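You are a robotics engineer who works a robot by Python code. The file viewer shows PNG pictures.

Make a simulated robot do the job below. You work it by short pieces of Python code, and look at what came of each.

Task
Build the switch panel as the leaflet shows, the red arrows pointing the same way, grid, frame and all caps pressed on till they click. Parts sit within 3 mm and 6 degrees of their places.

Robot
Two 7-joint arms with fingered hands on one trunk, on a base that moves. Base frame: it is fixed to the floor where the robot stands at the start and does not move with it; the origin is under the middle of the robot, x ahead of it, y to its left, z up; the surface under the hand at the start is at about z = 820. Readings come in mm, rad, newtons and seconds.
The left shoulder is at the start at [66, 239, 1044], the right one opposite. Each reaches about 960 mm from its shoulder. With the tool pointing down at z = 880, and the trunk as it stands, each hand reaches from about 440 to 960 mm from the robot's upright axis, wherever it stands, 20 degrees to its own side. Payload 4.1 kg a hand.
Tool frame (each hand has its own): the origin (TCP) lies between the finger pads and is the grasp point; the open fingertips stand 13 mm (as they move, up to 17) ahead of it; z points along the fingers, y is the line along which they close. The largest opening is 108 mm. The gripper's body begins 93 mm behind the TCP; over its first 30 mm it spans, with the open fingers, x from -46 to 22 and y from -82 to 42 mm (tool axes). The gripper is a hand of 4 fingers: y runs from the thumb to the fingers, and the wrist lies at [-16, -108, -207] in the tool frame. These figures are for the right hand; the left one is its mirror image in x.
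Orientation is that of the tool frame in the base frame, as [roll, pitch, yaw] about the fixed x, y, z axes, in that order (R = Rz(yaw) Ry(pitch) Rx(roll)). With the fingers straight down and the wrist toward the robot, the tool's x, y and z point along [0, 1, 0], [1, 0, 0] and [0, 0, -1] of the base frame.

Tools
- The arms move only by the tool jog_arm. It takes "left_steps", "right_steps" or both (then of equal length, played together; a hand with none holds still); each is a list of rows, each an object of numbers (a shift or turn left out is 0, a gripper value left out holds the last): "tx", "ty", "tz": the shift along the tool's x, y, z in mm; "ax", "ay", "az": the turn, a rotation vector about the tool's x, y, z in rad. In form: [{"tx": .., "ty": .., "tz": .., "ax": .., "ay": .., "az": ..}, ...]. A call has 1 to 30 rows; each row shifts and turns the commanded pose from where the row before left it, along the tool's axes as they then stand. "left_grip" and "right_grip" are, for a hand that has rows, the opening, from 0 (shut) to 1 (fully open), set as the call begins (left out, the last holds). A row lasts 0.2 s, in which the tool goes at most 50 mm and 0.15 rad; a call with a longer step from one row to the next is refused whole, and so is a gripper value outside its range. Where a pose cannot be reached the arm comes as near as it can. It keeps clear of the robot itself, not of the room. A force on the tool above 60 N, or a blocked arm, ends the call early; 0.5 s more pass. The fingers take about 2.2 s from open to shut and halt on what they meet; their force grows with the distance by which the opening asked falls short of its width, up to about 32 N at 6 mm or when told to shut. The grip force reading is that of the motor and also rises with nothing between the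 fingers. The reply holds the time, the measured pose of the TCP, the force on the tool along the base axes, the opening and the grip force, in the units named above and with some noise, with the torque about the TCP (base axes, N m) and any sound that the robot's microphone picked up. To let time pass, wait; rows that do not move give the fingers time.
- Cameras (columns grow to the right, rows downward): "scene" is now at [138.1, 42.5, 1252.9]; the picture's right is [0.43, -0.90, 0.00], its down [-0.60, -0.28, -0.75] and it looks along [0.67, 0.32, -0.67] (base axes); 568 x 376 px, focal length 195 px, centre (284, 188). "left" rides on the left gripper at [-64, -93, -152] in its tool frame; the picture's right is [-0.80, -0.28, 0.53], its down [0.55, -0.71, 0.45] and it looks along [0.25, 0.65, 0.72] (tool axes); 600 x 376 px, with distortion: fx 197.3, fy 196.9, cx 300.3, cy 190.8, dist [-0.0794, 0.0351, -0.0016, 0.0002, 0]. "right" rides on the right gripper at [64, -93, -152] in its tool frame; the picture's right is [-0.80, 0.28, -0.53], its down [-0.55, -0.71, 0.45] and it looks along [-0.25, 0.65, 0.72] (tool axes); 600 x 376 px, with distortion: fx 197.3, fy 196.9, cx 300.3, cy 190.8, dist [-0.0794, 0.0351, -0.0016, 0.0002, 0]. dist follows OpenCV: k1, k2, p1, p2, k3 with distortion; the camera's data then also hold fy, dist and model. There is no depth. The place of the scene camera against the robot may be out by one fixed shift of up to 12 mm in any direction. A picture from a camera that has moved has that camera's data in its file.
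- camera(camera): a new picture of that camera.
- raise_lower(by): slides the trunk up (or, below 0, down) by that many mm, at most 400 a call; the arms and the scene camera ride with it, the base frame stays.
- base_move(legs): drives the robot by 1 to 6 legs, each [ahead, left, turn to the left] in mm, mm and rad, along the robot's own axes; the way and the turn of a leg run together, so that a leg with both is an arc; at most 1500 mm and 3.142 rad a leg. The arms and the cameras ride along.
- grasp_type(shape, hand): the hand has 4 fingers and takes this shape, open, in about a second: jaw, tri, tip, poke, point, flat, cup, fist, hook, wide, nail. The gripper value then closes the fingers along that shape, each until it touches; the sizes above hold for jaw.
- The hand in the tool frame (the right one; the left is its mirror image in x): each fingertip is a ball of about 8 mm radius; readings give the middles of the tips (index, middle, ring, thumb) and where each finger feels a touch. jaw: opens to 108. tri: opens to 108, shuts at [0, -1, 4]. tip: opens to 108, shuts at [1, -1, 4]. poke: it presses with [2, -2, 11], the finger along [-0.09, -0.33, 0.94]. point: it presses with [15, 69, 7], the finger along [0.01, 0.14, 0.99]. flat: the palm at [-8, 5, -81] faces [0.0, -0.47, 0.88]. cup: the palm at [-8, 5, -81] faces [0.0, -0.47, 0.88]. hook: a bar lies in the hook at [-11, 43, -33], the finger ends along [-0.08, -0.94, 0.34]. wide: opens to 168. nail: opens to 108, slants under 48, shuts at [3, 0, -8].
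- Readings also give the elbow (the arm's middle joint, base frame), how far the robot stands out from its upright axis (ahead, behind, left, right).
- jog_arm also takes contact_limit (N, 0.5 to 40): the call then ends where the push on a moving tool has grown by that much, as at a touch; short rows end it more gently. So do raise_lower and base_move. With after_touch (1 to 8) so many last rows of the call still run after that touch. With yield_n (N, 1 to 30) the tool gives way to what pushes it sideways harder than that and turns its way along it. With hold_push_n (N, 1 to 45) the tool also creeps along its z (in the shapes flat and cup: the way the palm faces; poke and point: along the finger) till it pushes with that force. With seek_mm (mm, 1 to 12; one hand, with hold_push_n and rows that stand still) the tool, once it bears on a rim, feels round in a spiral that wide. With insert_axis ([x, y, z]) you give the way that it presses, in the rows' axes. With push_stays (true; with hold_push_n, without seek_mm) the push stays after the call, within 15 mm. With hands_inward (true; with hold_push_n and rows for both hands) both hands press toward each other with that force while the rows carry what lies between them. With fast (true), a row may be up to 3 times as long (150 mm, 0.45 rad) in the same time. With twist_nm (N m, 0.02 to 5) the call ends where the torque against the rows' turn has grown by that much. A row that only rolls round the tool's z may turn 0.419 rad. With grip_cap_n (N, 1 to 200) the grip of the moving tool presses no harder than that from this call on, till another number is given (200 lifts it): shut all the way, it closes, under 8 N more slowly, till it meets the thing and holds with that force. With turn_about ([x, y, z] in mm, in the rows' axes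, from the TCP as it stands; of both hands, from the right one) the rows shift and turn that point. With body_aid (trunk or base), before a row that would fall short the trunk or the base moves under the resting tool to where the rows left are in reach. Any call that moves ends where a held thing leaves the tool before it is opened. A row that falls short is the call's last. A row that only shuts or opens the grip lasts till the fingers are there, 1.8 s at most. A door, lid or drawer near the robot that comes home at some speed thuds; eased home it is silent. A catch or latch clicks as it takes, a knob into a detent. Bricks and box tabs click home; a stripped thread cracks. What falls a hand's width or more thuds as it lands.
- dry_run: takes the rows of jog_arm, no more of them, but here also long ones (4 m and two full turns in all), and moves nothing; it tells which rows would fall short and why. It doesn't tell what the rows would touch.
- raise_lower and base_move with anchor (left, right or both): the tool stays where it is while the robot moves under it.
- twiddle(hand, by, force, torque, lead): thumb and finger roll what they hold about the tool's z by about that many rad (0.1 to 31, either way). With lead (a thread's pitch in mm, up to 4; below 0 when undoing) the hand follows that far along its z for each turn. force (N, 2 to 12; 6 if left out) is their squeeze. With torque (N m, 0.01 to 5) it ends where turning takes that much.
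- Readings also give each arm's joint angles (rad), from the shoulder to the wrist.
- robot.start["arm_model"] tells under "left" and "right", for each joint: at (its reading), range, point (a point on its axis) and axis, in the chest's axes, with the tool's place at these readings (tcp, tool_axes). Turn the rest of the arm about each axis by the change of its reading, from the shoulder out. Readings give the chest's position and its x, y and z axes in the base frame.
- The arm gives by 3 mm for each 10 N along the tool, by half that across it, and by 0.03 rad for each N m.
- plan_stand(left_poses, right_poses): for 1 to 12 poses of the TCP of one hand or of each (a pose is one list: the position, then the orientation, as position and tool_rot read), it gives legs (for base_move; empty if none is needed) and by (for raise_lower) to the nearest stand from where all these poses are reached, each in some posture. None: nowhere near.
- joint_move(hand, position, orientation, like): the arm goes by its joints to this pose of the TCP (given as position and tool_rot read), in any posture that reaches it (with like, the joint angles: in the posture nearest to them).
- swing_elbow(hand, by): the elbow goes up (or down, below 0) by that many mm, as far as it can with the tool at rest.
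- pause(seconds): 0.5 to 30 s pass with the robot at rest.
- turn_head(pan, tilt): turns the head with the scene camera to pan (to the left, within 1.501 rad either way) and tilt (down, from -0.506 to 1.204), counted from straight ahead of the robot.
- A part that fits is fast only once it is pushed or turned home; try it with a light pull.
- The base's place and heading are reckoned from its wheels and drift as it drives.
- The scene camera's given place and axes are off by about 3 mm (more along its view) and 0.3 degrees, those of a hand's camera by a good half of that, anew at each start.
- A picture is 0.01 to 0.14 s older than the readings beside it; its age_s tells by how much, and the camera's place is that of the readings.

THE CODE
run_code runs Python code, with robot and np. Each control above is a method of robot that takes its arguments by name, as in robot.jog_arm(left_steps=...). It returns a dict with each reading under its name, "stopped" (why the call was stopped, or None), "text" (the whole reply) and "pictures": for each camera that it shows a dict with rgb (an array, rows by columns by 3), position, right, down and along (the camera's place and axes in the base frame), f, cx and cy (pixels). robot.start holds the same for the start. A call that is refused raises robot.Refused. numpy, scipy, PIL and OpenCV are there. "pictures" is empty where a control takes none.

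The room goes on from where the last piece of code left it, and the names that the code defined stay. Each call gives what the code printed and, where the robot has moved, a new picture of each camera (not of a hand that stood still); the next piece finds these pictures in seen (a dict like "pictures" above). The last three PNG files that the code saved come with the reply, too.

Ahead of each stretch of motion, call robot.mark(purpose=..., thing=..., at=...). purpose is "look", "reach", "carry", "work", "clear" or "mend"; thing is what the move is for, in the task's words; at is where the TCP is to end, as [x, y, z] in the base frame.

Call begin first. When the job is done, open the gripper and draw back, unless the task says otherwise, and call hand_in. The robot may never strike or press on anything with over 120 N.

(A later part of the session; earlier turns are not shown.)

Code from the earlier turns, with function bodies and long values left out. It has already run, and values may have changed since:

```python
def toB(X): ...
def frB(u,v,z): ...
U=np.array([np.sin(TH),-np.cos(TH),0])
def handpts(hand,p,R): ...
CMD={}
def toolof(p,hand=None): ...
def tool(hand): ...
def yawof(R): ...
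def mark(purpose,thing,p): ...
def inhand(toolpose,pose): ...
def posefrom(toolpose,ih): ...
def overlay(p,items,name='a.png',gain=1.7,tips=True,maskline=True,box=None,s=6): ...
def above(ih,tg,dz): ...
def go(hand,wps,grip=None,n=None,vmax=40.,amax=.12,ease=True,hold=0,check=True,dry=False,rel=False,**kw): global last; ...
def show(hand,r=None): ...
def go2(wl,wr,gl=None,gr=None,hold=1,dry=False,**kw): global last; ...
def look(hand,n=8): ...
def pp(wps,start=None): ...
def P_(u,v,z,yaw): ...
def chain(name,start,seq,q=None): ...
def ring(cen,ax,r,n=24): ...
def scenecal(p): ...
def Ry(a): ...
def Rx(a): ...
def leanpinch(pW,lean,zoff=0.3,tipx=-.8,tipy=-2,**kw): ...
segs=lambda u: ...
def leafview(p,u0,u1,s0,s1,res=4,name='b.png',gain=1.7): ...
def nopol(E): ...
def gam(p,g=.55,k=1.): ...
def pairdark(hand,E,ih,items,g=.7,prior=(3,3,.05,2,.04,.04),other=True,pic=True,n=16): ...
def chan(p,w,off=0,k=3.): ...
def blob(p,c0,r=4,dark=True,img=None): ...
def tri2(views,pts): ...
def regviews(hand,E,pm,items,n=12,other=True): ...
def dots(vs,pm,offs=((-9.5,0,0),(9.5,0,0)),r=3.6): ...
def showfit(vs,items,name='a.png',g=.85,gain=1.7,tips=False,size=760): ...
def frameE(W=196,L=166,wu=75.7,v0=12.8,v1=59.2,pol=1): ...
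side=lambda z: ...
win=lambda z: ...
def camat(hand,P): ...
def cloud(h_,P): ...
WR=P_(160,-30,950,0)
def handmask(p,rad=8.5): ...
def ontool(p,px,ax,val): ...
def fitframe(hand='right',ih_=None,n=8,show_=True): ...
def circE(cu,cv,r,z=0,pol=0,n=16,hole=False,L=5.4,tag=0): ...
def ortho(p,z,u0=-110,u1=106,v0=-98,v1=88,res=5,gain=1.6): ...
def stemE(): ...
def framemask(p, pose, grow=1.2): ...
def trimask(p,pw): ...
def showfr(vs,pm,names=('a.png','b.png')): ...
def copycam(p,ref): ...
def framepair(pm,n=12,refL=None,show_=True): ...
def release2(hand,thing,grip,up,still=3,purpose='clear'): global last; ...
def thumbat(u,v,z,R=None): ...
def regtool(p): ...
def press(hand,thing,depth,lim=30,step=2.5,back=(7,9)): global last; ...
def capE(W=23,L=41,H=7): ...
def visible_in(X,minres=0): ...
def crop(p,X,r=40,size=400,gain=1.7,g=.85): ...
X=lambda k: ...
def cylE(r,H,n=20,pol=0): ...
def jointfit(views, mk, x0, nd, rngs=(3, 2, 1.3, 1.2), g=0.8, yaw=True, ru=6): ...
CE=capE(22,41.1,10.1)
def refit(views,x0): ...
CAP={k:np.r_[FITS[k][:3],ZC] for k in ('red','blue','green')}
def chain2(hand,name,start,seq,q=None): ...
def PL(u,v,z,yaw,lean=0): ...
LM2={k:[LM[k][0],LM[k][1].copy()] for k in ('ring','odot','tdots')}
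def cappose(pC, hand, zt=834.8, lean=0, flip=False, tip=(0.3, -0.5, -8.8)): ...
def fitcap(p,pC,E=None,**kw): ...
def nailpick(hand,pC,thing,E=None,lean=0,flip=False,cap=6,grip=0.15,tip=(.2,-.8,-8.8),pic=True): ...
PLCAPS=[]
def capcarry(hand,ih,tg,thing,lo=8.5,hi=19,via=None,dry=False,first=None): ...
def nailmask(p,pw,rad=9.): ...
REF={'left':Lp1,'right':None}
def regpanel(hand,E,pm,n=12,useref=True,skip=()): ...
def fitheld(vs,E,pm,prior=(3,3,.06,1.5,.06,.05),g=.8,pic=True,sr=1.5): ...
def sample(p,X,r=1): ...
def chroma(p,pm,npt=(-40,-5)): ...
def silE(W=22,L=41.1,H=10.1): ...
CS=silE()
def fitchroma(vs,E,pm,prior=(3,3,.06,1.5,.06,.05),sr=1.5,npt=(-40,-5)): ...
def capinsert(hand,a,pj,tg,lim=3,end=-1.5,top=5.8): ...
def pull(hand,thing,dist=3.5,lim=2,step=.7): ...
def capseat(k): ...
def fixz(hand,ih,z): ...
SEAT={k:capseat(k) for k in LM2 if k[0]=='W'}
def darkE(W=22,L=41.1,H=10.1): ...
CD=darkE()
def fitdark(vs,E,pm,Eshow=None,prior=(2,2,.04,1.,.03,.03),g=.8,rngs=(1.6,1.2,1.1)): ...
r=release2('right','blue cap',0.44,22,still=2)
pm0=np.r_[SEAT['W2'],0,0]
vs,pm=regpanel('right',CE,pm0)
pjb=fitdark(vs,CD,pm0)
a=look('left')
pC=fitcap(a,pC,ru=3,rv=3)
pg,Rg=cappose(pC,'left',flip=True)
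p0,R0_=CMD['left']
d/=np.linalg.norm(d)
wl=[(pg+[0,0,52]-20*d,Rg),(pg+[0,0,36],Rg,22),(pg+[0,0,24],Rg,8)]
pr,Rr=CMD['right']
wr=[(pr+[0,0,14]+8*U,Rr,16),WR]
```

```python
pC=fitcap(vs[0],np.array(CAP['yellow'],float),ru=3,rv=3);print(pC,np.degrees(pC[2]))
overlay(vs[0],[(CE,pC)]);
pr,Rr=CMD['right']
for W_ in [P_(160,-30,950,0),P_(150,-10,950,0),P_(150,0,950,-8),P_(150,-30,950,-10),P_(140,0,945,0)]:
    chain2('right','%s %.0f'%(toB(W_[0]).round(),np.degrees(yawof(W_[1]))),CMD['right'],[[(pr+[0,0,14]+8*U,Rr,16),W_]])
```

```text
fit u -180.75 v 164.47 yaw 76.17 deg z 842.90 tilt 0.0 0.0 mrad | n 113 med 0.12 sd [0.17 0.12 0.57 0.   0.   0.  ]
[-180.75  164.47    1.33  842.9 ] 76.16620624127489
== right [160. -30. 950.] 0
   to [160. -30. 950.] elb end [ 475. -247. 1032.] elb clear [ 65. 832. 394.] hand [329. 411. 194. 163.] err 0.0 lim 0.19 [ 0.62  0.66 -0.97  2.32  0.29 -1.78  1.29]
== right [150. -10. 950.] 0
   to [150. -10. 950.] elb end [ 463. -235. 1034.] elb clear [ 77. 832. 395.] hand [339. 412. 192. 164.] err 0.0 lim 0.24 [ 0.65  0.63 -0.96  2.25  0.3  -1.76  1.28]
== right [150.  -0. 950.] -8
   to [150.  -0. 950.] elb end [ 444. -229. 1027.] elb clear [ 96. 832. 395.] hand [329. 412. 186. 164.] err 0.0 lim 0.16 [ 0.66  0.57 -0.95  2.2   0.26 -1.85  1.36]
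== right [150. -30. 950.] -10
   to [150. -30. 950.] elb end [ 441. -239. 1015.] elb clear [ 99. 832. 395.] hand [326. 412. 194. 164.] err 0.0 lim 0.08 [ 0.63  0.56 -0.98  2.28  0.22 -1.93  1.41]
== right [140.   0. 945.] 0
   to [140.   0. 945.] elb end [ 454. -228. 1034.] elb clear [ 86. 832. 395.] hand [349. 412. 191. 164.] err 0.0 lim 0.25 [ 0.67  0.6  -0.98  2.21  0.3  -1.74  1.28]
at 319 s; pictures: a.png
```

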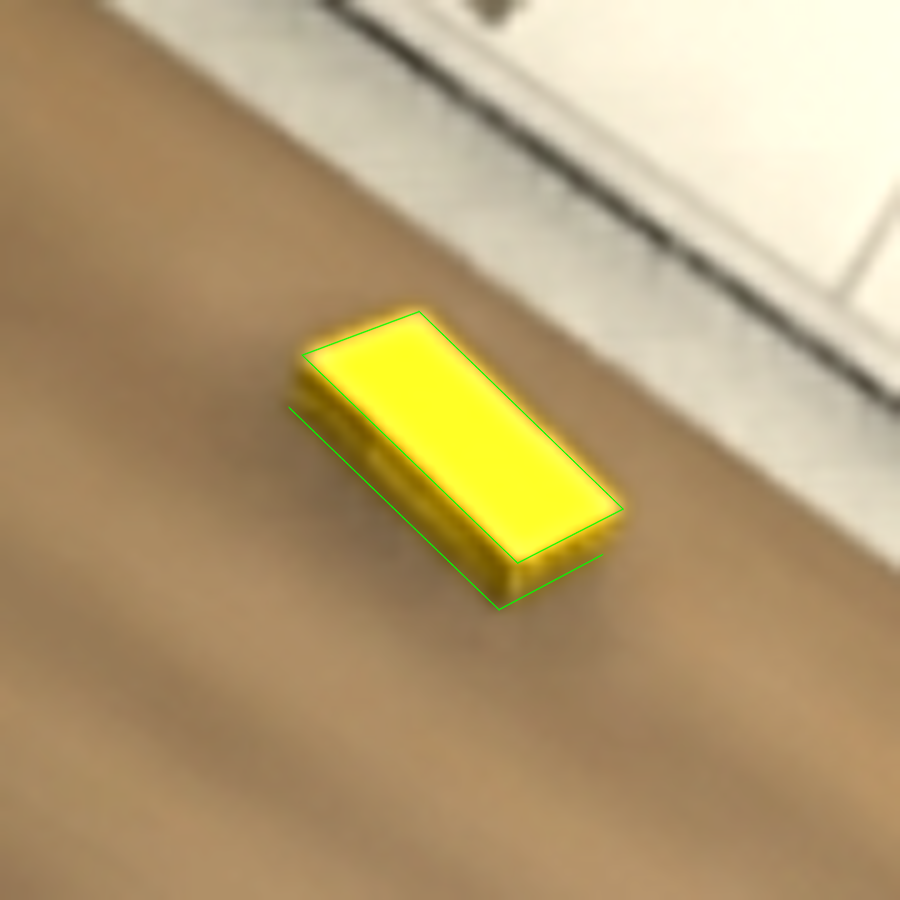

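```python
pr,Rr=CMD['right'];up=(pr+[0,0,14]+8*U,Rr,16)
for mid in [None,P_(135,-40,922,20),P_(100,-60,922,30),P_(100,40,922,-10),P_(120,-100,922,0)]:
  for W_ in [P_(285,-50,918,-6),P_(250,-20,915,-10),P_(230,-50,915,-10)]:
    chain2('right','%s %.0f'%(toB(W_[0]).round(),np.degrees(yawof(W_[1]))),CMD['right'],[[up]+([mid] if mid else [])+[W_]])
```

```text
== right [285. -50. 918.] -6
   to [285. -50. 918.] elb end [ 575. -339. 1062.] elb clear [-35. 832. 394.] hand [196. 410. 195. 163.] err 0.0 lim 0.13 [ 0.39  0.95 -0.86  2.38  0.28 -1.55  1.31]
== right [250. -20. 915.] -10
   to [250. -20. 915.] elb end [ 533. -299. 1040.] elb clear [  7. 832. 394.] hand [226. 411. 195. 163.] err 0.0 lim 0.23 [ 0.49  0.81 -0.9   2.28  0.25 -1.66  1.35]
== right [230. -50. 915.] -10
   to [230. -50. 915.] elb end [ 523. -303. 1028.] elb clear [ 17. 832. 394.] hand [246. 410. 195. 163.] err 0.0 lim 0.16 [ 0.47  0.78 -0.95  2.35  0.2  -1.74  1.4 ]
== right [285. -50. 918.] -6
   to [285. -50. 918.] elb end [ 577. -337. 1067.] elb clear [-37. 832. 394.] hand [196. 410. 196. 163.] err 0.0 lim 0.13 [ 0.4   0.97 -0.88  2.38  0.28 -1.54  1.33]
== right [250. -20. 915.] -10
   to [250. -20. 915.] elb end [ 536. -297. 1045.] elb clear [  4. 832. 393.] hand [226. 410. 195. 162.] err 0.0 lim 0.21 [ 0.5   0.83 -0.92  2.29  0.26 -1.65  1.37]
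== right [230. -50. 915.] -10
   to [230. -50. 915.] elb end [ 525. -301. 1031.] elb clear [ 15. 832. 393.] hand [246. 410. 195. 162.] err 0.0 lim 0.16 [ 0.48  0.79 -0.97  2.35  0.2  -1.73  1.41]
== right [285. -50. 918.] -6
   to [285. -50. 918.] elb end [ 579. -335. 1071.] elb clear [-39. 832. 392.] hand [196. 410. 195. 162.] err 0.0 lim 0.12 [ 0.41  0.97 -0.89  2.38  0.28 -1.54  1.34]
== right [250. -20. 915.] -10
   to [250. -20. 915.] elb end [ 537. -296. 1047.] elb clear [  3. 832. 391.] hand [226. 410. 194. 162.] err 0.0 lim 0.19 [ 0.5   0.83 -0.93  2.29  0.27 -1.64  1.38]
== right [230. -50. 915.] -10
   to [230. -50. 915.] elb end [ 526. -299. 1033.] elb clear [ 14. 832. 391.] hand [246. 410. 194. 162.] err 0.0 lim 0.15 [ 0.48  0.79 -0.97  2.35  0.2  -1.73  1.42]
== right [285. -50. 918.] -6
   to [285. -50. 918.] elb end [ 573. -341. 1058.] elb clear [-33. 832. 393.] hand [196. 410. 184. 163.] err 0.0 lim 0.13 [ 0.38  0.94 -0.85  2.38  0.27 -1.56  1.3 ]
== right [250. -20. 915.] -10
   to [250. -20. 915.] elb end [ 531. -300. 1038.] elb clear [  9. 832. 394.] hand [226. 411. 184. 163.] err 0.0 lim 0.23 [ 0.48  0.81 -0.89  2.28  0.25 -1.66  1.34]
== right [230. -50. 915.] -10
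   to [230. -50. 915.] elb end [ 521. -304. 1025.] elb clear [ 19. 832. 393.] hand [246. 411. 184. 163.] err 0.0 lim 0.16 [ 0.46  0.77 -0.95  2.35  0.19 -1.74  1.39]
== right [285. -50. 918.] -6
   to [285. -50. 918.] elb end [ 578. -336. 1068.] elb clear [-38. 832. 394.] hand [196. 410. 197. 162.] err 0.0 lim 0.09 [ 0.41  0.97 -0.88  2.38  0.28 -1.54  1.33]
== right [250. -20. 915.] -10
   to [250. -20. 915.] elb end [ 535. -297. 1045.] elb clear [  5. 832. 393.] hand [226. 410. 196. 162.] err 0.0 lim 0.12 [ 0.5   0.83 -0.92  2.28  0.26 -1.65  1.37]
== right [230. -50. 915.] -10
   to [230. -50. 915.] elb end [ 525. -301. 1031.] elb clear [ 15. 832. 394.] hand [246. 410. 197. 163.] err 0.0 lim 0.12 [ 0.48  0.79 -0.97  2.35  0.2  -1.73  1.41]
at 319 s; pictures: none, as the robot has not moved
```

```python
for mid in [P_(110,-20,922,0),P_(130,-20,920,-5)]:
  for sw in (-60,-90,-120):
    chain2('right','mid %s'%(toB(mid[0]).round()),CMD['right'],[[up,mid],sw,[P_(250,-30,918,-8)],-40,[P_(440,-20,900,-15)]])
```

```text
== right mid [110. -20. 922.]
   to [110. -20. 922.] elb end [ 432. -232. 1017.] elb clear [108. 832. 395.] hand [379. 412. 197. 164.] err 0.0 lim 0.25 [ 0.66  0.54 -1.06  2.19  0.22 -1.76  1.33]
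   swing -60 [ 377. -281.  957.] [ 0.48  0.34 -0.85  2.15  0.05 -1.81  1.03]
   to [250. -30. 918.] elb end [ 470. -345.  964.] elb clear [ 70. 938. 527.] hand [229. 580. 223. 218.] err 0.0 lim 0.20 [ 0.31  0.57 -0.64  2.28  0.12 -1.75  1.01]
   swing -40 [ 398. -369.  923.] [ 0.23  0.35 -0.48  2.25 -0.01 -1.79  0.74]
   to [440. -20. 900.] elb end [ 488. -426.  950.] elb clear [ 52. 969. 619.] hand [ 31. 707. 230. 203.] err 0.0 lim 0.24 [ 0.08  0.57 -0.11  2.16  0.25 -1.56  0.62]
== right mid [110. -20. 922.]
   to [110. -20. 922.] elb end [ 432. -232. 1017.] elb clear [108. 832. 395.] hand [379. 412. 197. 164.] err 0.0 lim 0.25 [ 0.66  0.54 -1.06  2.19  0.22 -1.76  1.33]
   swing -90 [ 318. -320.  925.] [ 0.37  0.16 -0.7   2.11 -0.1  -1.82  0.79]
   to [250. -30. 918.] elb end [ 401. -368.  924.] elb clear [139. 884. 574.] hand [229. 580. 223. 218.] err 0.0 lim 0.19 [ 0.23  0.35 -0.49  2.25 -0.01 -1.79  0.75]
   swing -40 [ 288. -388.  900.] [ 0.18  0.04 -0.28  2.21 -0.2  -1.78  0.38]
   to [440. -20. 900.] elb end [ 428. -414.  922.] elb clear [112. 911. 636.] hand [ 31. 707. 230. 203.] err 0.0 lim 0.23 [ 0.11  0.38  0.01  2.14  0.17 -1.62  0.42]
== right mid [110. -20. 922.]
   to [110. -20. 922.] elb end [ 432. -232. 1017.] elb clear [108. 832. 395.] hand [379. 412. 197. 164.] err 0.0 lim 0.25 [ 0.66  0.54 -1.06  2.19  0.22 -1.76  1.33]
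   swing -120 [ 245. -357.  911.] [ 0.28 -0.05 -0.55  2.07 -0.27 -1.78  0.53]
   to [250. -30. 918.] elb end [ 401. -368.  924.] elb clear [139. 884. 574.] hand [229. 580. 223. 218.] err 0.0 lim 0.19 [ 0.23  0.35 -0.49  2.25 -0.01 -1.79  0.75]
   swing -40 [ 288. -388.  900.] [ 0.18  0.04 -0.28  2.21 -0.2  -1.78  0.38]
   to [440. -20. 900.] elb end [ 428. -414.  922.] elb clear [112. 911. 636.] hand [ 31. 707. 230. 203.] err 0.0 lim 0.23 [ 0.11  0.38  0.01  2.14  0.17 -1.62  0.42]
== right mid [130. -20. 920.]
   to [130. -20. 920.] elb end [ 439. -240. 1014.] elb clear [101. 832. 395.] hand [352. 411. 196. 164.] err 0.0 lim 0.21 [ 0.63  0.55 -1.04  2.2   0.2  -1.79  1.37]
   swing -60 [ 379. -291.  952.] [ 0.45  0.34 -0.82  2.15  0.01 -1.84  1.06]
   to [250. -30. 918.] elb end [ 467. -346.  962.] elb clear [ 73. 945. 539.] hand [229. 596. 223. 216.] err 0.0 lim 0.18 [ 0.3   0.56 -0.64  2.28  0.12 -1.75  1.  ]
   swing -40 [ 394. -370.  921.] [ 0.22  0.33 -0.47  2.25 -0.02 -1.79  0.73]
   to [440. -20. 900.] elb end [ 483. -425.  948.] elb clear [ 57. 965. 621.] hand [ 31. 707. 230. 203.] err 0.0 lim 0.24 [ 0.08  0.55 -0.1   2.15  0.25 -1.56  0.6 ]
== right mid [130. -20. 920.]
   to [130. -20. 920.] elb end [ 439. -240. 1014.] elb clear [101. 832. 395.] hand [352. 411. 196. 164.] err 0.0 lim 0.21 [ 0.63  0.55 -1.04  2.2   0.2  -1.79  1.37]
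   swing -90 [ 324. -325.  924.] [ 0.36  0.18 -0.69  2.12 -0.13 -1.84  0.84]
   to [250. -30. 918.] elb end [ 401. -368.  924.] elb clear [139. 893. 582.] hand [229. 596. 223. 216.] err 0.0 lim 0.17 [ 0.23  0.36 -0.49  2.25 -0.01 -1.79  0.75]
   swing -40 [ 288. -388.  900.] [ 0.18  0.04 -0.28  2.21 -0.2  -1.78  0.38]
   to [440. -20. 900.] elb end [ 428. -414.  922.] elb clear [112. 911. 636.] hand [ 31. 707. 230. 203.] err 0.0 lim 0.23 [ 0.11  0.38  0.01  2.14  0.17 -1.62  0.42]
== right mid [130. -20. 920.]
   to [130. -20. 920.] elb end [ 439. -240. 1014.] elb clear [101. 832. 395.] hand [352. 411. 196. 164.] err 0.0 lim 0.21 [ 0.63  0.55 -1.04  2.2   0.2  -1.79  1.37]
   swing -120 [ 246. -363.  909.] [ 0.26 -0.05 -0.53  2.07 -0.32 -1.79  0.56]
   to [250. -30. 918.] elb end [ 395. -370.  921.] elb clear [145. 888. 585.] hand [229. 596. 223. 216.] err 0.0 lim 0.17 [ 0.23  0.34 -0.47  2.25 -0.02 -1.79  0.73]
   swing -40 [ 288. -388.  900.] [ 0.18  0.03 -0.28  2.21 -0.21 -1.78  0.38]
   to [440. -20. 900.] elb end [ 428. -414.  922.] elb clear [112. 911. 636.] hand [ 31. 707. 230. 203.] err 0.0 lim 0.23 [ 0.11  0.38  0.01  2.14  0.17 -1.62  0.42]
at 319 s; pictures: none, as the robot has not moved
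```

```python
pg,Rg=cappose(pC,'left',flip=True)
mark('reach','yellow cap',pg)
last=robot.grasp_type(shape='nail',hand='left');show('left');print(last['stopped'])
REF['left']=None;REF['right']=None
p0,R0_=CMD['left'];d=pg-p0;d[2]=0;d/=np.linalg.norm(d)
wl=[(pg+[0,0,54]-20*d,Rg),(pg+[0,0,36],Rg,22),(pg+[0,0,24],Rg,8)]
wr=[up,P_(135,-20,920,-5)]
if not last['stopped']:
    r=go2(wl,wr,gl=0.43,grip_cap_n=6);print(r['stopped'])
```

```text
left t 320.3 | B [-206.28   -7.73  925.03] yaw -39.64 lean [-2. -0.] F [0.8 1.3 0.3] Tq [ 0.    0.01 -0.01] w 103.5 gf 0.1
    q [0.3, 0.869, -0.428, 2.201, 0.869, -1.26, 0.18] elb [-473. -354. 1038.] tips [[0.2, 56.7, 3.6], [6.7, -60.9, 1.3]]
None
left sim: err 0.0 limit margin 0.34 q [ 1.02  0.52 -0.68  0.8   1.61 -1.52 -1.53] elbow [-303. -133. 1132.] hand[R,L,shelf,table,leaf] [632. 230. 171.   0.  36.] elb [843. 119. 316. 247. 494.] rows 15
right sim: err 0.0 limit margin 0.19 q [ 0.56  0.5  -0.95  2.19  0.14 -1.81  1.26] elbow [ 427. -260.  990.] hand[R,L,shelf,table,leaf] [347. 409. 194.  26. 161.] elb [113. 818. 416. 158. 487.] rows 15
hands apart 66
left t 324.2 | B [-184.34  163.39  859.65] yaw -103.66 lean [-5.  0.] F [-0.8 -0.4  0.4] Tq [-0.01 -0.01  0.01] w 47.6 gf 0.1
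    q [0.998, 0.534, -0.658, 0.846, 1.588, -1.522, -1.511] elb [-311. -139. 1127.] tips [[0.0, 30.6, -8.0], [1.2, -31.2, -9.0]]
    meas-cmd [-4.15 -1.25  0.85] [ 5. -1. -3.]
right t 324.2 | B [135.82 -19.24 918.88] yaw -4.99 lean [ 2. -6.] F [-0.3 -0.9  0.2] Tq [ 0.01 -0.    0.01] w 48.2 gf 0.0
    q [0.604, 0.546, -1.009, 2.201, 0.185, -1.798, 1.335] elb [ 437. -248. 1008.] tips [[1.0, 31.1, -8.1], [-2.5, -31.6, -9.1]]
    meas-cmd [ 0.82  0.76 -1.12] [ 5. -3. -0.]
None
at 324 s; pictures: scene, right, left
```

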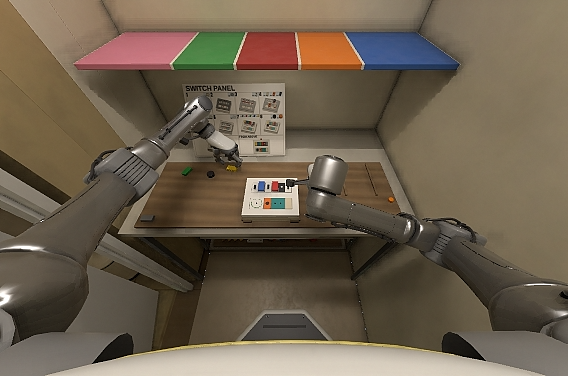

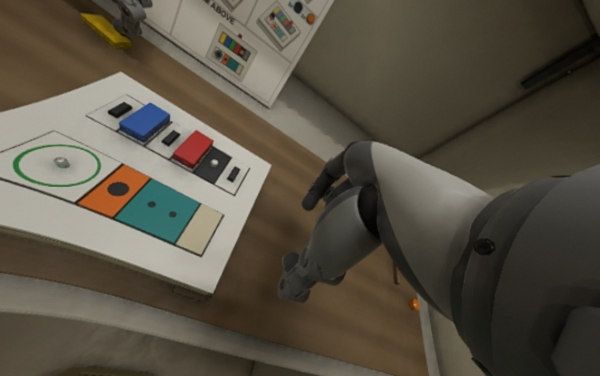

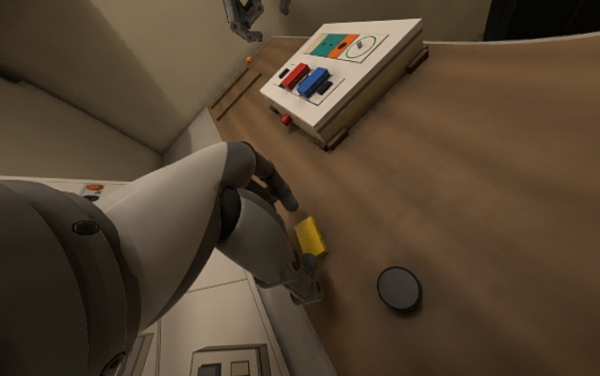

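```python
a=look('left');pC=fitcap(a,pC,ru=3,rv=3);print(pC,np.degrees(pC[2]));overlay(a,[(CE,pC)]);
print(inhand(toolof(a),pC))
print(toB(cappose(pC,'left',flip=True)[0]),toB(tool('left')[0]),toB(CMD['left'][0]))
```

```text
fit u -182.60 v 167.43 yaw 76.79 deg z 842.90 tilt 0.0 0.0 mrad | n 89 med 0.10 sd [0.15 0.09 0.42 0.   0.   0.  ]
[-182.6   167.43    1.34  842.9 ] 76.79186285090798
(array([ 4.35,  0.83, 16.74]), array([[ 1.  , -0.01, -0.  ],
       [-0.01, -1.  , -0.01],
       [-0.  ,  0.01, -1.  ]]))
[-182.04  167.61  834.8 ] [-184.34  163.39  859.65] [-180.19  164.64  858.8 ]
at 324 s; pictures: a.png
```

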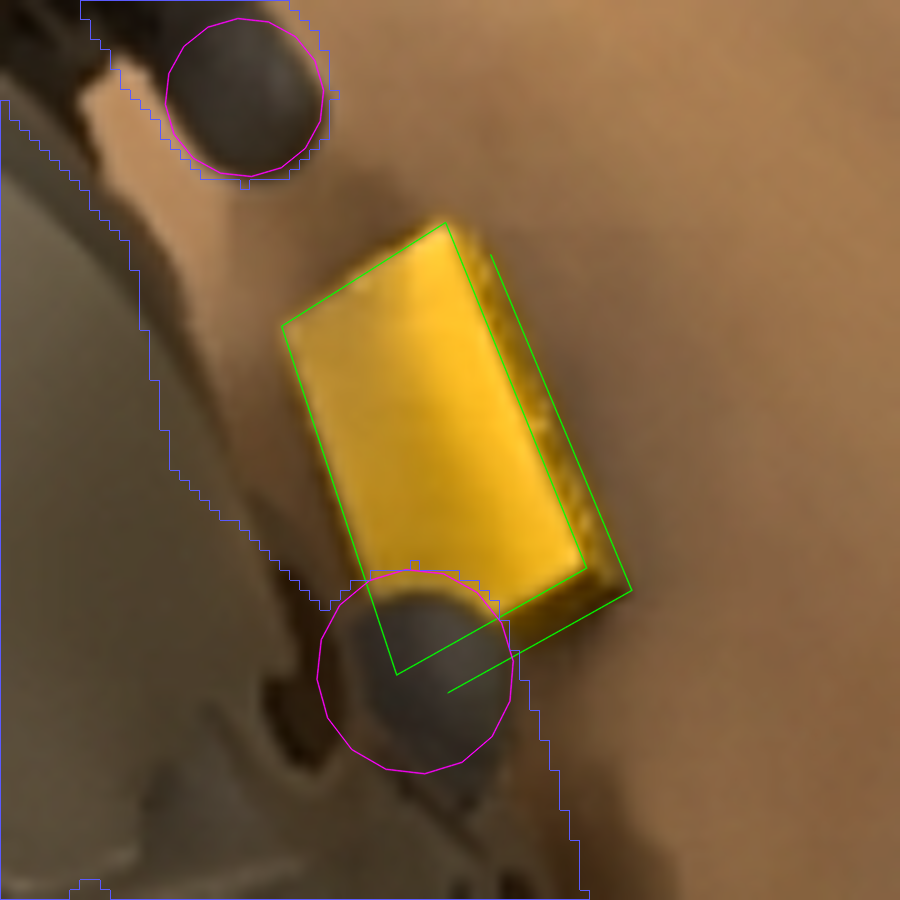

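```python
def nailpick(hand,pC,thing,E=None,lean=0,flip=False,cap=6,grip=0.15,tip=(.2,-.8,-8.8),pic=True,fit=None):
    E=E or CE;fit=fit or (lambda a,p_:fitcap(a,p_,E,ru=1.5,rv=1.5))
    pg,Rg=cappose(pC,hand,lean=lean,flip=flip,tip=tip);pg[2]=pC[3]-E.boxes[0][5]+E.boxes[0][4]+0.3
    mark('reach',thing,pg)
    h0=tool(hand)[0][2]-pg[2]
    w=[(pg+[0,0,13],Rg,6)] if h0>17 else [(pg+[0,0,h0-3],Rg,3)]
    r=go(hand,w+[(pg+[0,0,5],Rg,4),(pg+[0,0,-5],Rg,2)],ease=False,rel=True,contact_limit=3,check=False)
    a=look(hand,4);p1=fit(a,pC);i1=inhand(toolof(a),p1);print('before closing',i1[0])
    if not r['stopped'] or i1[0][2]>E.boxes[0][4]+5.5 or i1[0][2]<E.boxes[0][4]-4 or tool(hand)[0][2]>pg[2]+4.5:
        print('NOT standing on the board');overlay(a,[(E,p1)]);return None,None
    go(hand,[],grip=grip,grip_cap_n=cap,hold=4,hold_push_n=3)
    a=look(hand);p2=fit(a,p1);ih=inhand(toolof(a),p2);print('in hand',ih[0])
    if pic: overlay(a,[(E,p2)])
    return a,ih
print(CE.boxes)
pg,Rg=cappose(pC,'left',flip=True,tip=(.2,-.5,-8.8))
mark('reach','yellow cap',pg)
r=go('left',[(pg+[0,0,14],Rg,5)],ease=False,rel=True,check=False,hold=1,contact_limit=3)
a=look('left');pC=fitcap(a,pC,ru=2,rv=2);print(inhand(toolof(a),pC)[0]);overlay(a,[(CE,pC)]);
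```

```text
[[-11.    11.   -20.55  20.55 -10.1    0.  ]]
left t 325.5 | B [-181.32  169.36  847.75] yaw -103.07 lean [ 6. -5.] F [-0.5 -0.9  0.5] Tq [-0.02 -0.    0.01] w 47.6 gf 0.0
    q [1.028, 0.49, -0.658, 0.723, 1.587, -1.513, -1.578] elb [-289. -131. 1133.] tips [[0.0, 30.6, -8.0], [1.2, -31.2, -9.0]]
    meas-cmd [-3.48  0.61 -0.21] [-2. -4. -6.]
fit u -181.98 v 168.06 yaw 76.12 deg z 842.90 tilt 0.0 0.0 mrad | n 93 med 0.15 sd [0.13 0.08 0.41 0.   0.   0.  ]
[-1.4  -0.39  4.85]
at 325 s; pictures: scene, left, a.png
```

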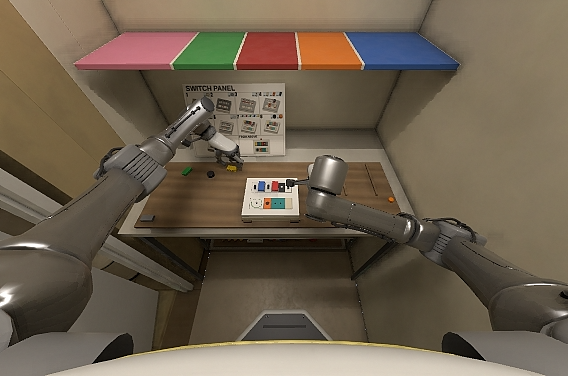

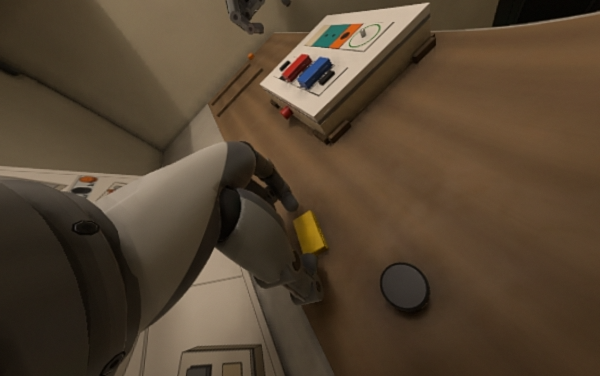

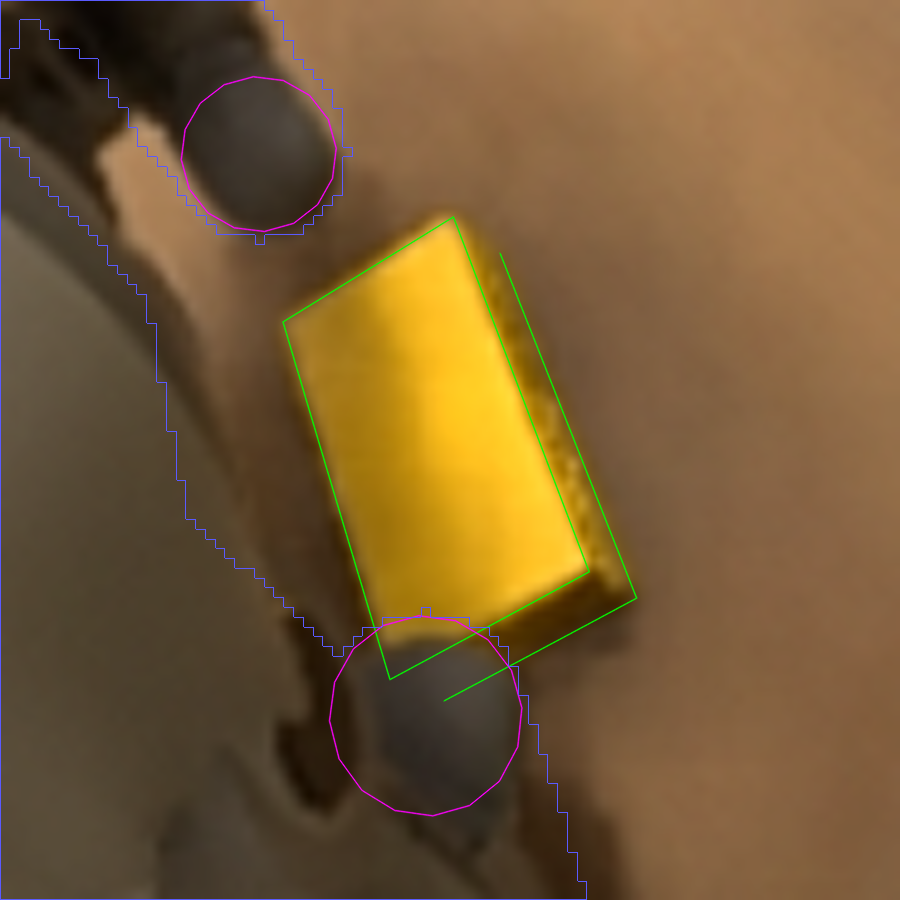

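```python
Lc,ih=nailpick('left',pC,'yellow cap',flip=True,tip=(.2,-.6,-8.8))
print(last['chest position'])
```

```text
left t 327.6 | B [-181.15  167.64  834.37] yaw -103.62 lean [-1.  4.] F [-0.5 -2.4  2.3] Tq [-0.04 -0.07 -0.04] w 47.6 gf 0.1
    q [1.026, 0.468, -0.661, 0.681, 1.573, -1.499, -1.618] elb [-283. -131. 1128.] tips [[0.0, 30.6, -8.0], [1.8, -32.2, -8.8]]
   >> left_touch: [[-4.7, 29.1, 0.5], -, -, -]
   >> stopped in row 8 (left hand): the force on the tool changed by as much as was asked; the commanded pose now lies on the row's line, as far along as the tool got
fit u -182.04 v 168.02 yaw 76.15 deg z 842.90 tilt 0.0 0.0 mrad | n 99 med 0.28 sd [0.13 0.09 0.5  0.   0.   0.  ]
before closing [ 0.18 -0.97 -8.53]
left t 329.5 | B [-180.8   168.77  832.52] yaw -103.70 lean [1. 3.] F [ 0.4 -0.3  3.9] Tq [-0.07 -0.12 -0.01] w 38.5 gf 6.1
    q [1.035, 0.461, -0.661, 0.654, 1.573, -1.499, -1.634] elb [-279. -131. 1131.] tips [[-1.4, 26.4, -8.4], [1.5, -27.9, -8.4]]
   >> left_mean force: [-0.28, -0.84, 2.35]
   >> left_touch: [[-3.4, 21.6, -3.3], -, -, [0.7, -21.7, -9.3]]
fit u -183.93 v 168.38 yaw 75.94 deg z 842.90 tilt 0.0 0.0 mrad | n 79 med 0.18 sd [0.2  0.09 0.39 0.   0.   0.  ]
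in hand [ -1.08  -2.95 -10.38]
[-1.7, 56.2, 1271.4]
at 330 s; pictures: scene, left, a.png
```

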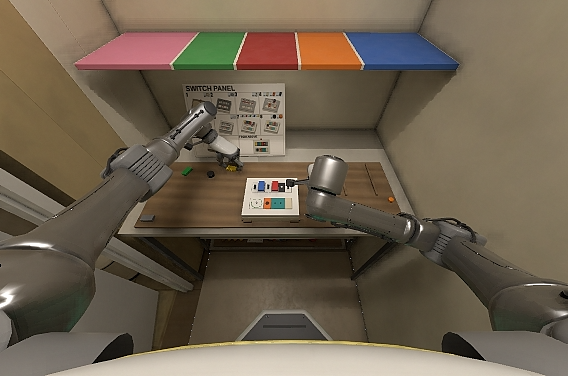

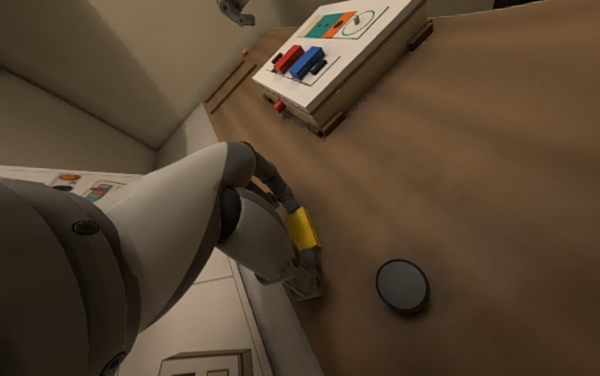

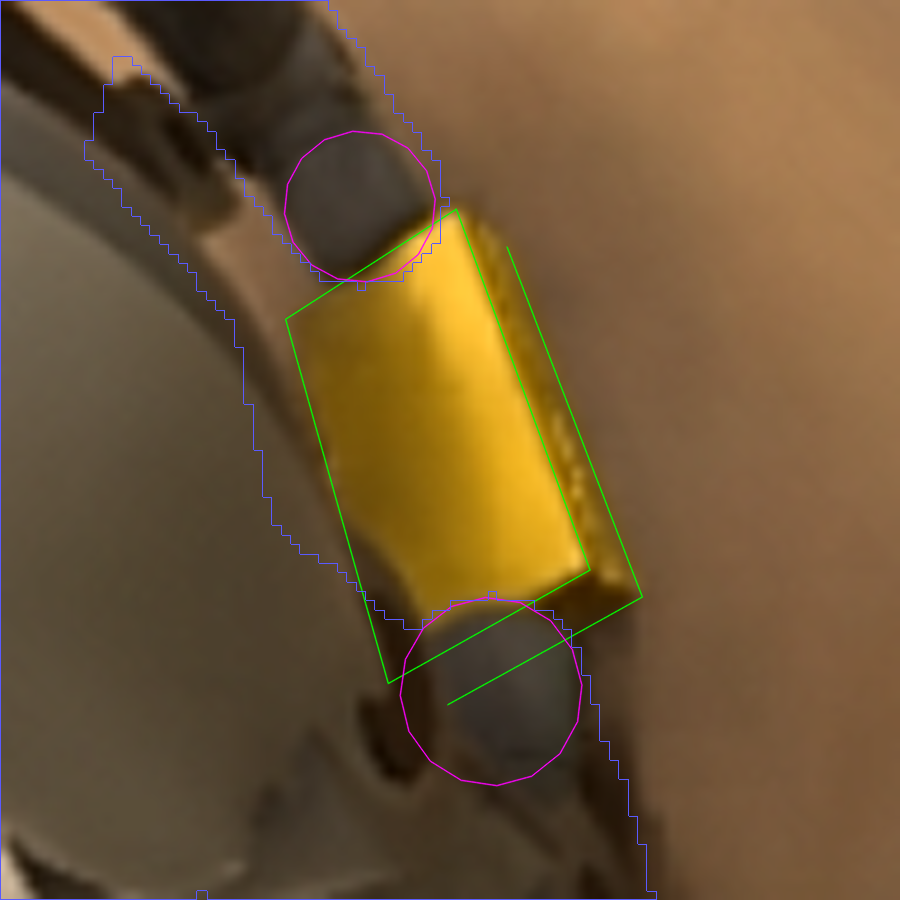

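```python
def cloud(h_,P): 
    wr_=P[0]+P[1]@np.array([16 if h_=='left' else -16,-108,-207.]);return np.vstack([handpts(h_,*P),wr_,wr_+[0,0,30]])
def apart(hand,poses):
    oh='right' if hand=='left' else 'left';co=cloud(oh,tool(oh))
    return round(min(np.linalg.norm(cloud(hand,P)[:,None]-co[None],axis=2).min() for P in poses))
print(handpts('left',np.zeros(3),np.eye(3)))
ih=ihr=fixz('left',ih,-10.);print(ih[0])
tg=SEAT['W1'].copy();tg[2]+=np.pi
p0,R0_=CMD['left']
first=[(p0+[0,0,16],R0_,9)]
poses=capcarry('left',ih,tg,'yellow cap',first=first,hi=20,lo=7.5,dry=True)
print('apart',apart('left',poses),np.round([np.r_[toB(p),np.degrees(yawof(R))] for p,R in poses]))
```

```text
[[  51.  -70.   12.]
 [  51.  -70.  -60.]
 [  51.   78.   12.]
 [  51.   78.  -60.]
 [ -25.  -70.   12.]
 [ -25.  -70.  -60.]
 [ -25.   78.   12.]
 [ -25.   78.  -60.]
 [  46.  -82. -123.]
 [  46.   42. -123.]
 [ -22.  -82. -123.]
 [ -22.   42. -123.]
 [ -64.  -93. -152.]
 [ -90. -110. -175.]
 [ -90.  -80. -140.]]
[ -0.91  -2.71 -10.  ]
left sim: err 0.0 limit margin 0.37 q [ 0.44  0.4  -0.73  1.99  0.09 -1.61  0.93] elbow [-305. -292.  958.] hand[R,L,shelf,table,leaf] [515. 231. 152.   0.  20.] elb [811. 149. 306. 184. 487.] rows 28
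apart 20 [[-181.  169.  834. -104.]
 [-181.  169.  838. -104.]
 [-181.  169.  845. -104.]
 [-179.  167.  860. -104.]
 [-176.  163.  881. -104.]
 [-172.  159.  900. -103.]
 [-166.  152.  900.  -97.]
 [-160.  145.  900.  -90.]
 [-154.  138.  900.  -83.]
 [-148.  131.  900.  -76.]
 [-143.  124.  900.  -70.]
 [-137.  117.  900.  -63.]
 [-131.  109.  900.  -56.]
 [-125.  102.  900.  -50.]
 [-119.   95.  900.  -43.]
 [-113.   88.  900.  -36.]
 [-107.   81.  900.  -29.]
 [-101.   74.  900.  -23.]
 [ -95.   67.  901.  -16.]
 [ -89.   60.  901.   -9.]
 [ -83.   53.  901.   -3.]
 [ -74.   43.  899.    0.]
 [ -66.   33.  897.    0.]
 [ -66.   33.  892.    0.]
 [ -66.   33.  888.    0.]
 [ -66.   33.  886.    0.]
 [ -66.   33.  885.    0.]
 [ -66.   33.  885.    0.]]
at 330 s; pictures: none, as the robot has not moved
```

```python
mark('clear','right arm, out of the left hand\'s way',P_(250,-30,918,-8)[0])
last=robot.swing_elbow(hand='right',by=-85);show('right');show('left');print(last['stopped'])
chain2('right','on',CMD['right'],[[P_(240,-30,918,-8)]])
chain2('right','on',CMD['right'],[[P_(240,0,918,-8)]])
chain2('right','on',CMD['right'],[[P_(270,10,918,-8)]])
```

```text
right t 330.8 | B [135.85 -19.37 918.84] yaw -4.95 lean [ 1. -6.] F [-0.2 -0.   0.5] Tq [ 0.02  0.02 -0.04] w 47.9 gf 0.0
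    q [0.356, 0.194, -0.681, 2.126, -0.12, -1.84, 0.834] elb [ 331. -326.  925.] tips [[1.0, 31.1, -8.1], [-2.5, -31.6, -9.1]]
   >> left_touch: [[-2.8, 22.0, -5.5], -, -, [1.1, -20.6, -9.3]]
left t 330.8 | B [-180.87  168.56  832.64] yaw -103.60 lean [0. 3.] F [-0.2 -0.6  3.5] Tq [ 0.02 -0.05  0.04] w 38.3 gf 5.5
    q [1.031, 0.463, -0.661, 0.665, 1.573, -1.499, -1.625] elb [-281. -129. 1129.] tips [[-1.4, 26.4, -8.4], [1.5, -27.9, -8.4]]
   >> left_touch: [[-2.8, 22.0, -5.5], -, -, [1.1, -20.6, -9.3]]
None
== right on
   to [240. -30. 918.] elb end [ 397. -363.  923.] elb clear [143. 896. 580.] hand [239. 597. 223. 216.] err 0.0 lim 0.17 [ 0.24  0.34 -0.51  2.24 -0.02 -1.79  0.77]
== right on
   to [240.   0. 918.] elb end [ 393. -342.  930.] elb clear [147. 895. 576.] hand [239. 597. 209. 196.] err 0.0 lim 0.18 [ 0.3   0.34 -0.49  2.16  0.01 -1.76  0.76]
== right on
   to [270.  10. 918.] elb end [ 412. -344.  935.] elb clear [128. 899. 576.] hand [209. 604. 203. 187.] err 0.0 lim 0.19 [ 0.29  0.38 -0.43  2.15  0.07 -1.72  0.73]
at 331 s; pictures: scene
```

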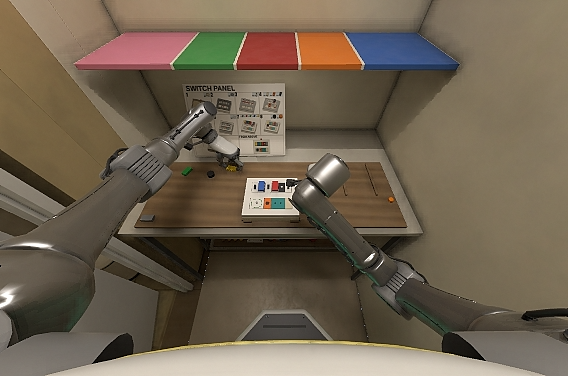

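```python
def projT(hand,P,pts):
    c_=np.array([64. if hand=='right' else -64.,-93,-152]);s=1 if hand=='right' else -1
    Rc=np.array([[-.8,.28*s,-.53*s],[-.55*s,-.71,.45],[-.25*s,.65,.72]])
    X=(np.array(pts)-(P[0]+P[1]@c_))@P[1]@Rc.T
    x=X[:,:2]/X[:,2:];r2=(x**2).sum(1,keepdims=True);x=x*(1-.0794*r2+.0351*r2**2)
    return np.round(x*197+[300,191])
pts=[frB(-65,31,888),frB(-15,31,888),frB(60,31,888),frB(-52,-40,888),frB(-100,78,876),frB(-100,-88,876),frB(96,-88,876)]
L6=[P_(60,33,z,0) for z in (878,900)]
for W_ in [P_(250,-30,918,-8),P_(270,-10,925,0),P_(270,-10,925,10),P_(260,0,925,20),P_(280,0,925,15),P_(260,30,925,20),P_(260,0,925,30)]:
    q=chain2('right','%s %.0f'%(toB(W_[0]).round(),np.degrees(yawof(W_[1]))),CMD['right'],[[W_]])
    print('    ',projT('right',W_,pts).tolist(),'apart',round(min(np.linalg.norm(cloud('left',P)[:,None]-cloud('right',W_)[None],axis=2).min() for P in L6)))
```

```text
== right [250. -30. 918.] -8
   to [250. -30. 918.] elb end [ 403. -367.  924.] elb clear [137. 898. 581.] hand [229. 599. 223. 216.] err 0.0 lim 0.17 [ 0.24  0.36 -0.49  2.25 -0.   -1.79  0.76]
     [[-254.0, -89.0], [-5.0, 39.0], [126.0, 106.0], [-1128.0, -207.0], [-195.0, -114.0], [-26686.0, -4307.0], [59.0, 240.0]] apart 20
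== right [270. -10. 925.] 0
   to [270. -10. 925.] elb end [ 430. -358.  937.] elb clear [110. 903. 578.] hand [219. 607. 212. 210.] err 0.0 lim 0.19 [ 0.26  0.43 -0.41  2.23  0.17 -1.71  0.64]
     [[-162.0, -72.0], [9.0, 31.0], [119.0, 100.0], [-882.0, -225.0], [-87.0, -75.0], [-12825.0, -3155.0], [5.0, 221.0]] apart 34
== right [270. -10. 925.] 10
   to [270. -10. 925.] elb end [ 451. -360.  946.] elb clear [ 89. 908. 578.] hand [208. 611. 207. 204.] err 0.0 lim 0.21 [ 0.25  0.49 -0.39  2.25  0.31 -1.63  0.52]
     [[36.0, -10.0], [96.0, 40.0], [157.0, 93.0], [-170.0, -53.0], [72.0, -14.0], [-1562.0, -583.0], [49.0, 179.0]] apart 54
== right [260.   0. 925.] 20
   to [260.   0. 925.] elb end [ 463. -349.  957.] elb clear [ 77. 902. 575.] hand [208. 603. 197. 191.] err 0.0 lim 0.21 [ 0.28  0.53 -0.39  2.22  0.45 -1.56  0.39]
     [[118.0, 19.0], [148.0, 53.0], [187.0, 99.0], [17.0, 5.0], [144.0, 15.0], [-317.0, -148.0], [80.0, 164.0]] apart 61
== right [280.   0. 925.] 15
   to [280.   0. 925.] elb end [ 466. -356.  955.] elb clear [ 74. 903. 576.] hand [193. 605. 199. 192.] err 0.0 lim 0.21 [ 0.26  0.53 -0.36  2.22  0.41 -1.57  0.44]
     [[61.0, -10.0], [108.0, 35.0], [160.0, 87.0], [-115.0, -53.0], [96.0, -10.0], [-1020.0, -451.0], [38.0, 159.0]] apart 69
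== right [260.  30. 925.] 20
   to [260.  30. 925.] elb end [ 458. -327.  964.] elb clear [ 82. 902. 556.] hand [208. 603. 181. 165.] err 0.0 lim 0.22 [ 0.34  0.52 -0.38  2.13  0.47 -1.53  0.37]
     [[80.0, 11.0], [117.0, 51.0], [162.0, 103.0], [-83.0, -25.0], [117.0, 10.0], [-813.0, -342.0], [15.0, 179.0]] apart 54
== right [260.   0. 925.] 30
   to [260.   0. 925.] elb end [ 482. -346.  970.] elb clear [ 58. 900. 571.] hand [199. 599. 195. 189.] err 0.0 lim 0.21 [ 0.3   0.59 -0.37  2.2   0.61 -1.5   0.25]
     [[172.0, 33.0], [189.0, 59.0], [215.0, 99.0], [107.0, 24.0], [193.0, 31.0], [-8.0, -36.0], [114.0, 142.0]] apart 82
at 331 s; pictures: none, as the robot has not moved
```

```python
W_=P_(200,-5,925,16)
chain2('right','w',CMD['right'],[[W_]]);print(projT('right',W_,pts).tolist())
L3=[P_(-15,33,z,0) for z in (878,900)]
print('apart',round(min(np.linalg.norm(cloud('left',P)[:,None]-cloud('right',W_)[None],axis=2).min() for P in L3)))
def carrywps(hand,ih,tg,lo=7.5,hi=20,via=None,first=None):
    p0,R0_=CMD[hand];h1=above(ih,tg,hi);h2=above(ih,tg,lo);d=h1[0]-p0;d[2]=0;d/=np.linalg.norm(d)
    p1=p0+12*d;p1[2]=h1[0][2]+2
    return (first or [])+[(p1,R0_,22)]+(via or [])+[(h1[0]-22*d+[0,0,3],h1[1]),(h1[0],h1[1],16),(h2[0],h2[1],5)]
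wl=carrywps('left',ih,tg,first=first)
go2(wl,[W_],dry=True)
```

```text
== right w
   to [200.  -5. 925.] elb end [ 417. -331.  943.] elb clear [123. 899. 570.] hand [272. 598. 202. 196.] err 0.0 lim 0.21 [ 0.33  0.41 -0.51  2.21  0.27 -1.64  0.52]
[[140.0, 58.0], [170.0, 89.0], [214.0, 135.0], [61.0, 69.0], [158.0, 45.0], [-189.0, -9.0], [130.0, 225.0]]
apart 68
left sim: err 0.0 limit margin 0.37 q [ 0.44  0.39 -0.73  1.99  0.09 -1.61  0.93] elbow [-304. -292.  957.] hand[R,L,shelf,table,leaf] [515. 231. 152.   0.  20.] elb [813. 149. 307. 184. 487.] rows 28
right sim: err 0.0 limit margin 0.17 q [ 0.33  0.41 -0.51  2.21  0.27 -1.64  0.52] elbow [ 417. -331.  943.] hand[R,L,shelf,table,leaf] [272. 576. 202.  43. 196.] elb [123. 881. 570. 205. 555.] rows 28
hands apart 105
at 331 s; pictures: none, as the robot has not moved
```

```python
mark('carry','yellow cap',above(ih,tg,0)[0])
r=go2(wl,[W_]);print(r['stopped'])
REF['left']=None;REF['right']=None
if not r['stopped']:
    vs,pm=regpanel('left',CE,lambda a:posefrom(toolof(a),ih)); pm=posefrom(regtool(vs[0]),ihr);print('pred',pm,'tg',tg)
    pj=fitchroma(vs,CS,pm,npt=(-88,45));print(pj)
```

```text
left sim: err 0.0 limit margin 0.37 q [ 0.44  0.39 -0.73  1.99  0.09 -1.61  0.93] elbow [-304. -292.  957.] hand[R,L,shelf,table,leaf] [515. 231. 152.   0.  20.] elb [813. 149. 307. 184. 487.] rows 28
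right sim: err 0.0 limit margin 0.17 q [ 0.33  0.41 -0.51  2.21  0.27 -1.64  0.52] elbow [ 417. -331.  943.] hand[R,L,shelf,table,leaf] [272. 576. 202.  43. 196.] elb [123. 881. 570. 205. 555.] rows 28
hands apart 105
left t 337.4 | B [-65.8   32.27 884.44] yaw 0.29 lean [-4.  1.] F [-0.1  0.3 -0.7] Tq [-0.01 -0.02  0.03] w 38.0 gf 6.3
    q [0.426, 0.365, -0.716, 1.988, 0.063, -1.613, 0.897] elb [-296. -298.  952.] tips [[-1.4, 26.4, -8.4], [1.5, -27.9, -8.4]]
   >> left_touch: [[-0.7, 20.6, -8.1], -, -, [1.2, -21.3, -9.2]]
    meas-cmd [ 0.43 -1.2  -0.76] [-1.  1. -2.]
right t 337.4 | B [201.29  -5.16 924.39] yaw 15.88 lean [ 4. -4.] F [ 0.8 -0.6  1.2] Tq [-0.04  0.01 -0.03] w 47.9 gf 0.0
    q [0.349, 0.459, -0.548, 2.217, 0.297, -1.63, 0.574] elb [ 435. -327.  951.] tips [[1.0, 31.1, -8.1], [-2.5, -31.6, -9.1]]
   >> left_touch: [[-0.7, 20.6, -8.1], -, -, [1.2, -21.3, -9.2]]
    meas-cmd [ 1.29 -0.16 -0.61] [ 5. -3.  2.]
None
reg left [ 0.4   0.06 -0.7 ] [-0.99  0.39  1.85] n 298 med 0.10
reg right [-1.68 -0.   -0.87] [-0.1   1.18  0.76] n 339 med 0.09
pred [-64.45  28.8    3.14 894.64   0.     0.  ] tg [-65.28  30.77   3.14 887.7 ]
fit u -63.07 v 28.01 yaw 180.01 deg z 895.60 tilt 50.7 47.6 mrad | n 104 med 0.15 sd [ 0.18  0.23  0.44  0.3  13.75 10.49]
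[-63.07  28.01   3.14 895.6    0.05   0.05]
at 337 s; pictures: scene, right, left, a.png
```

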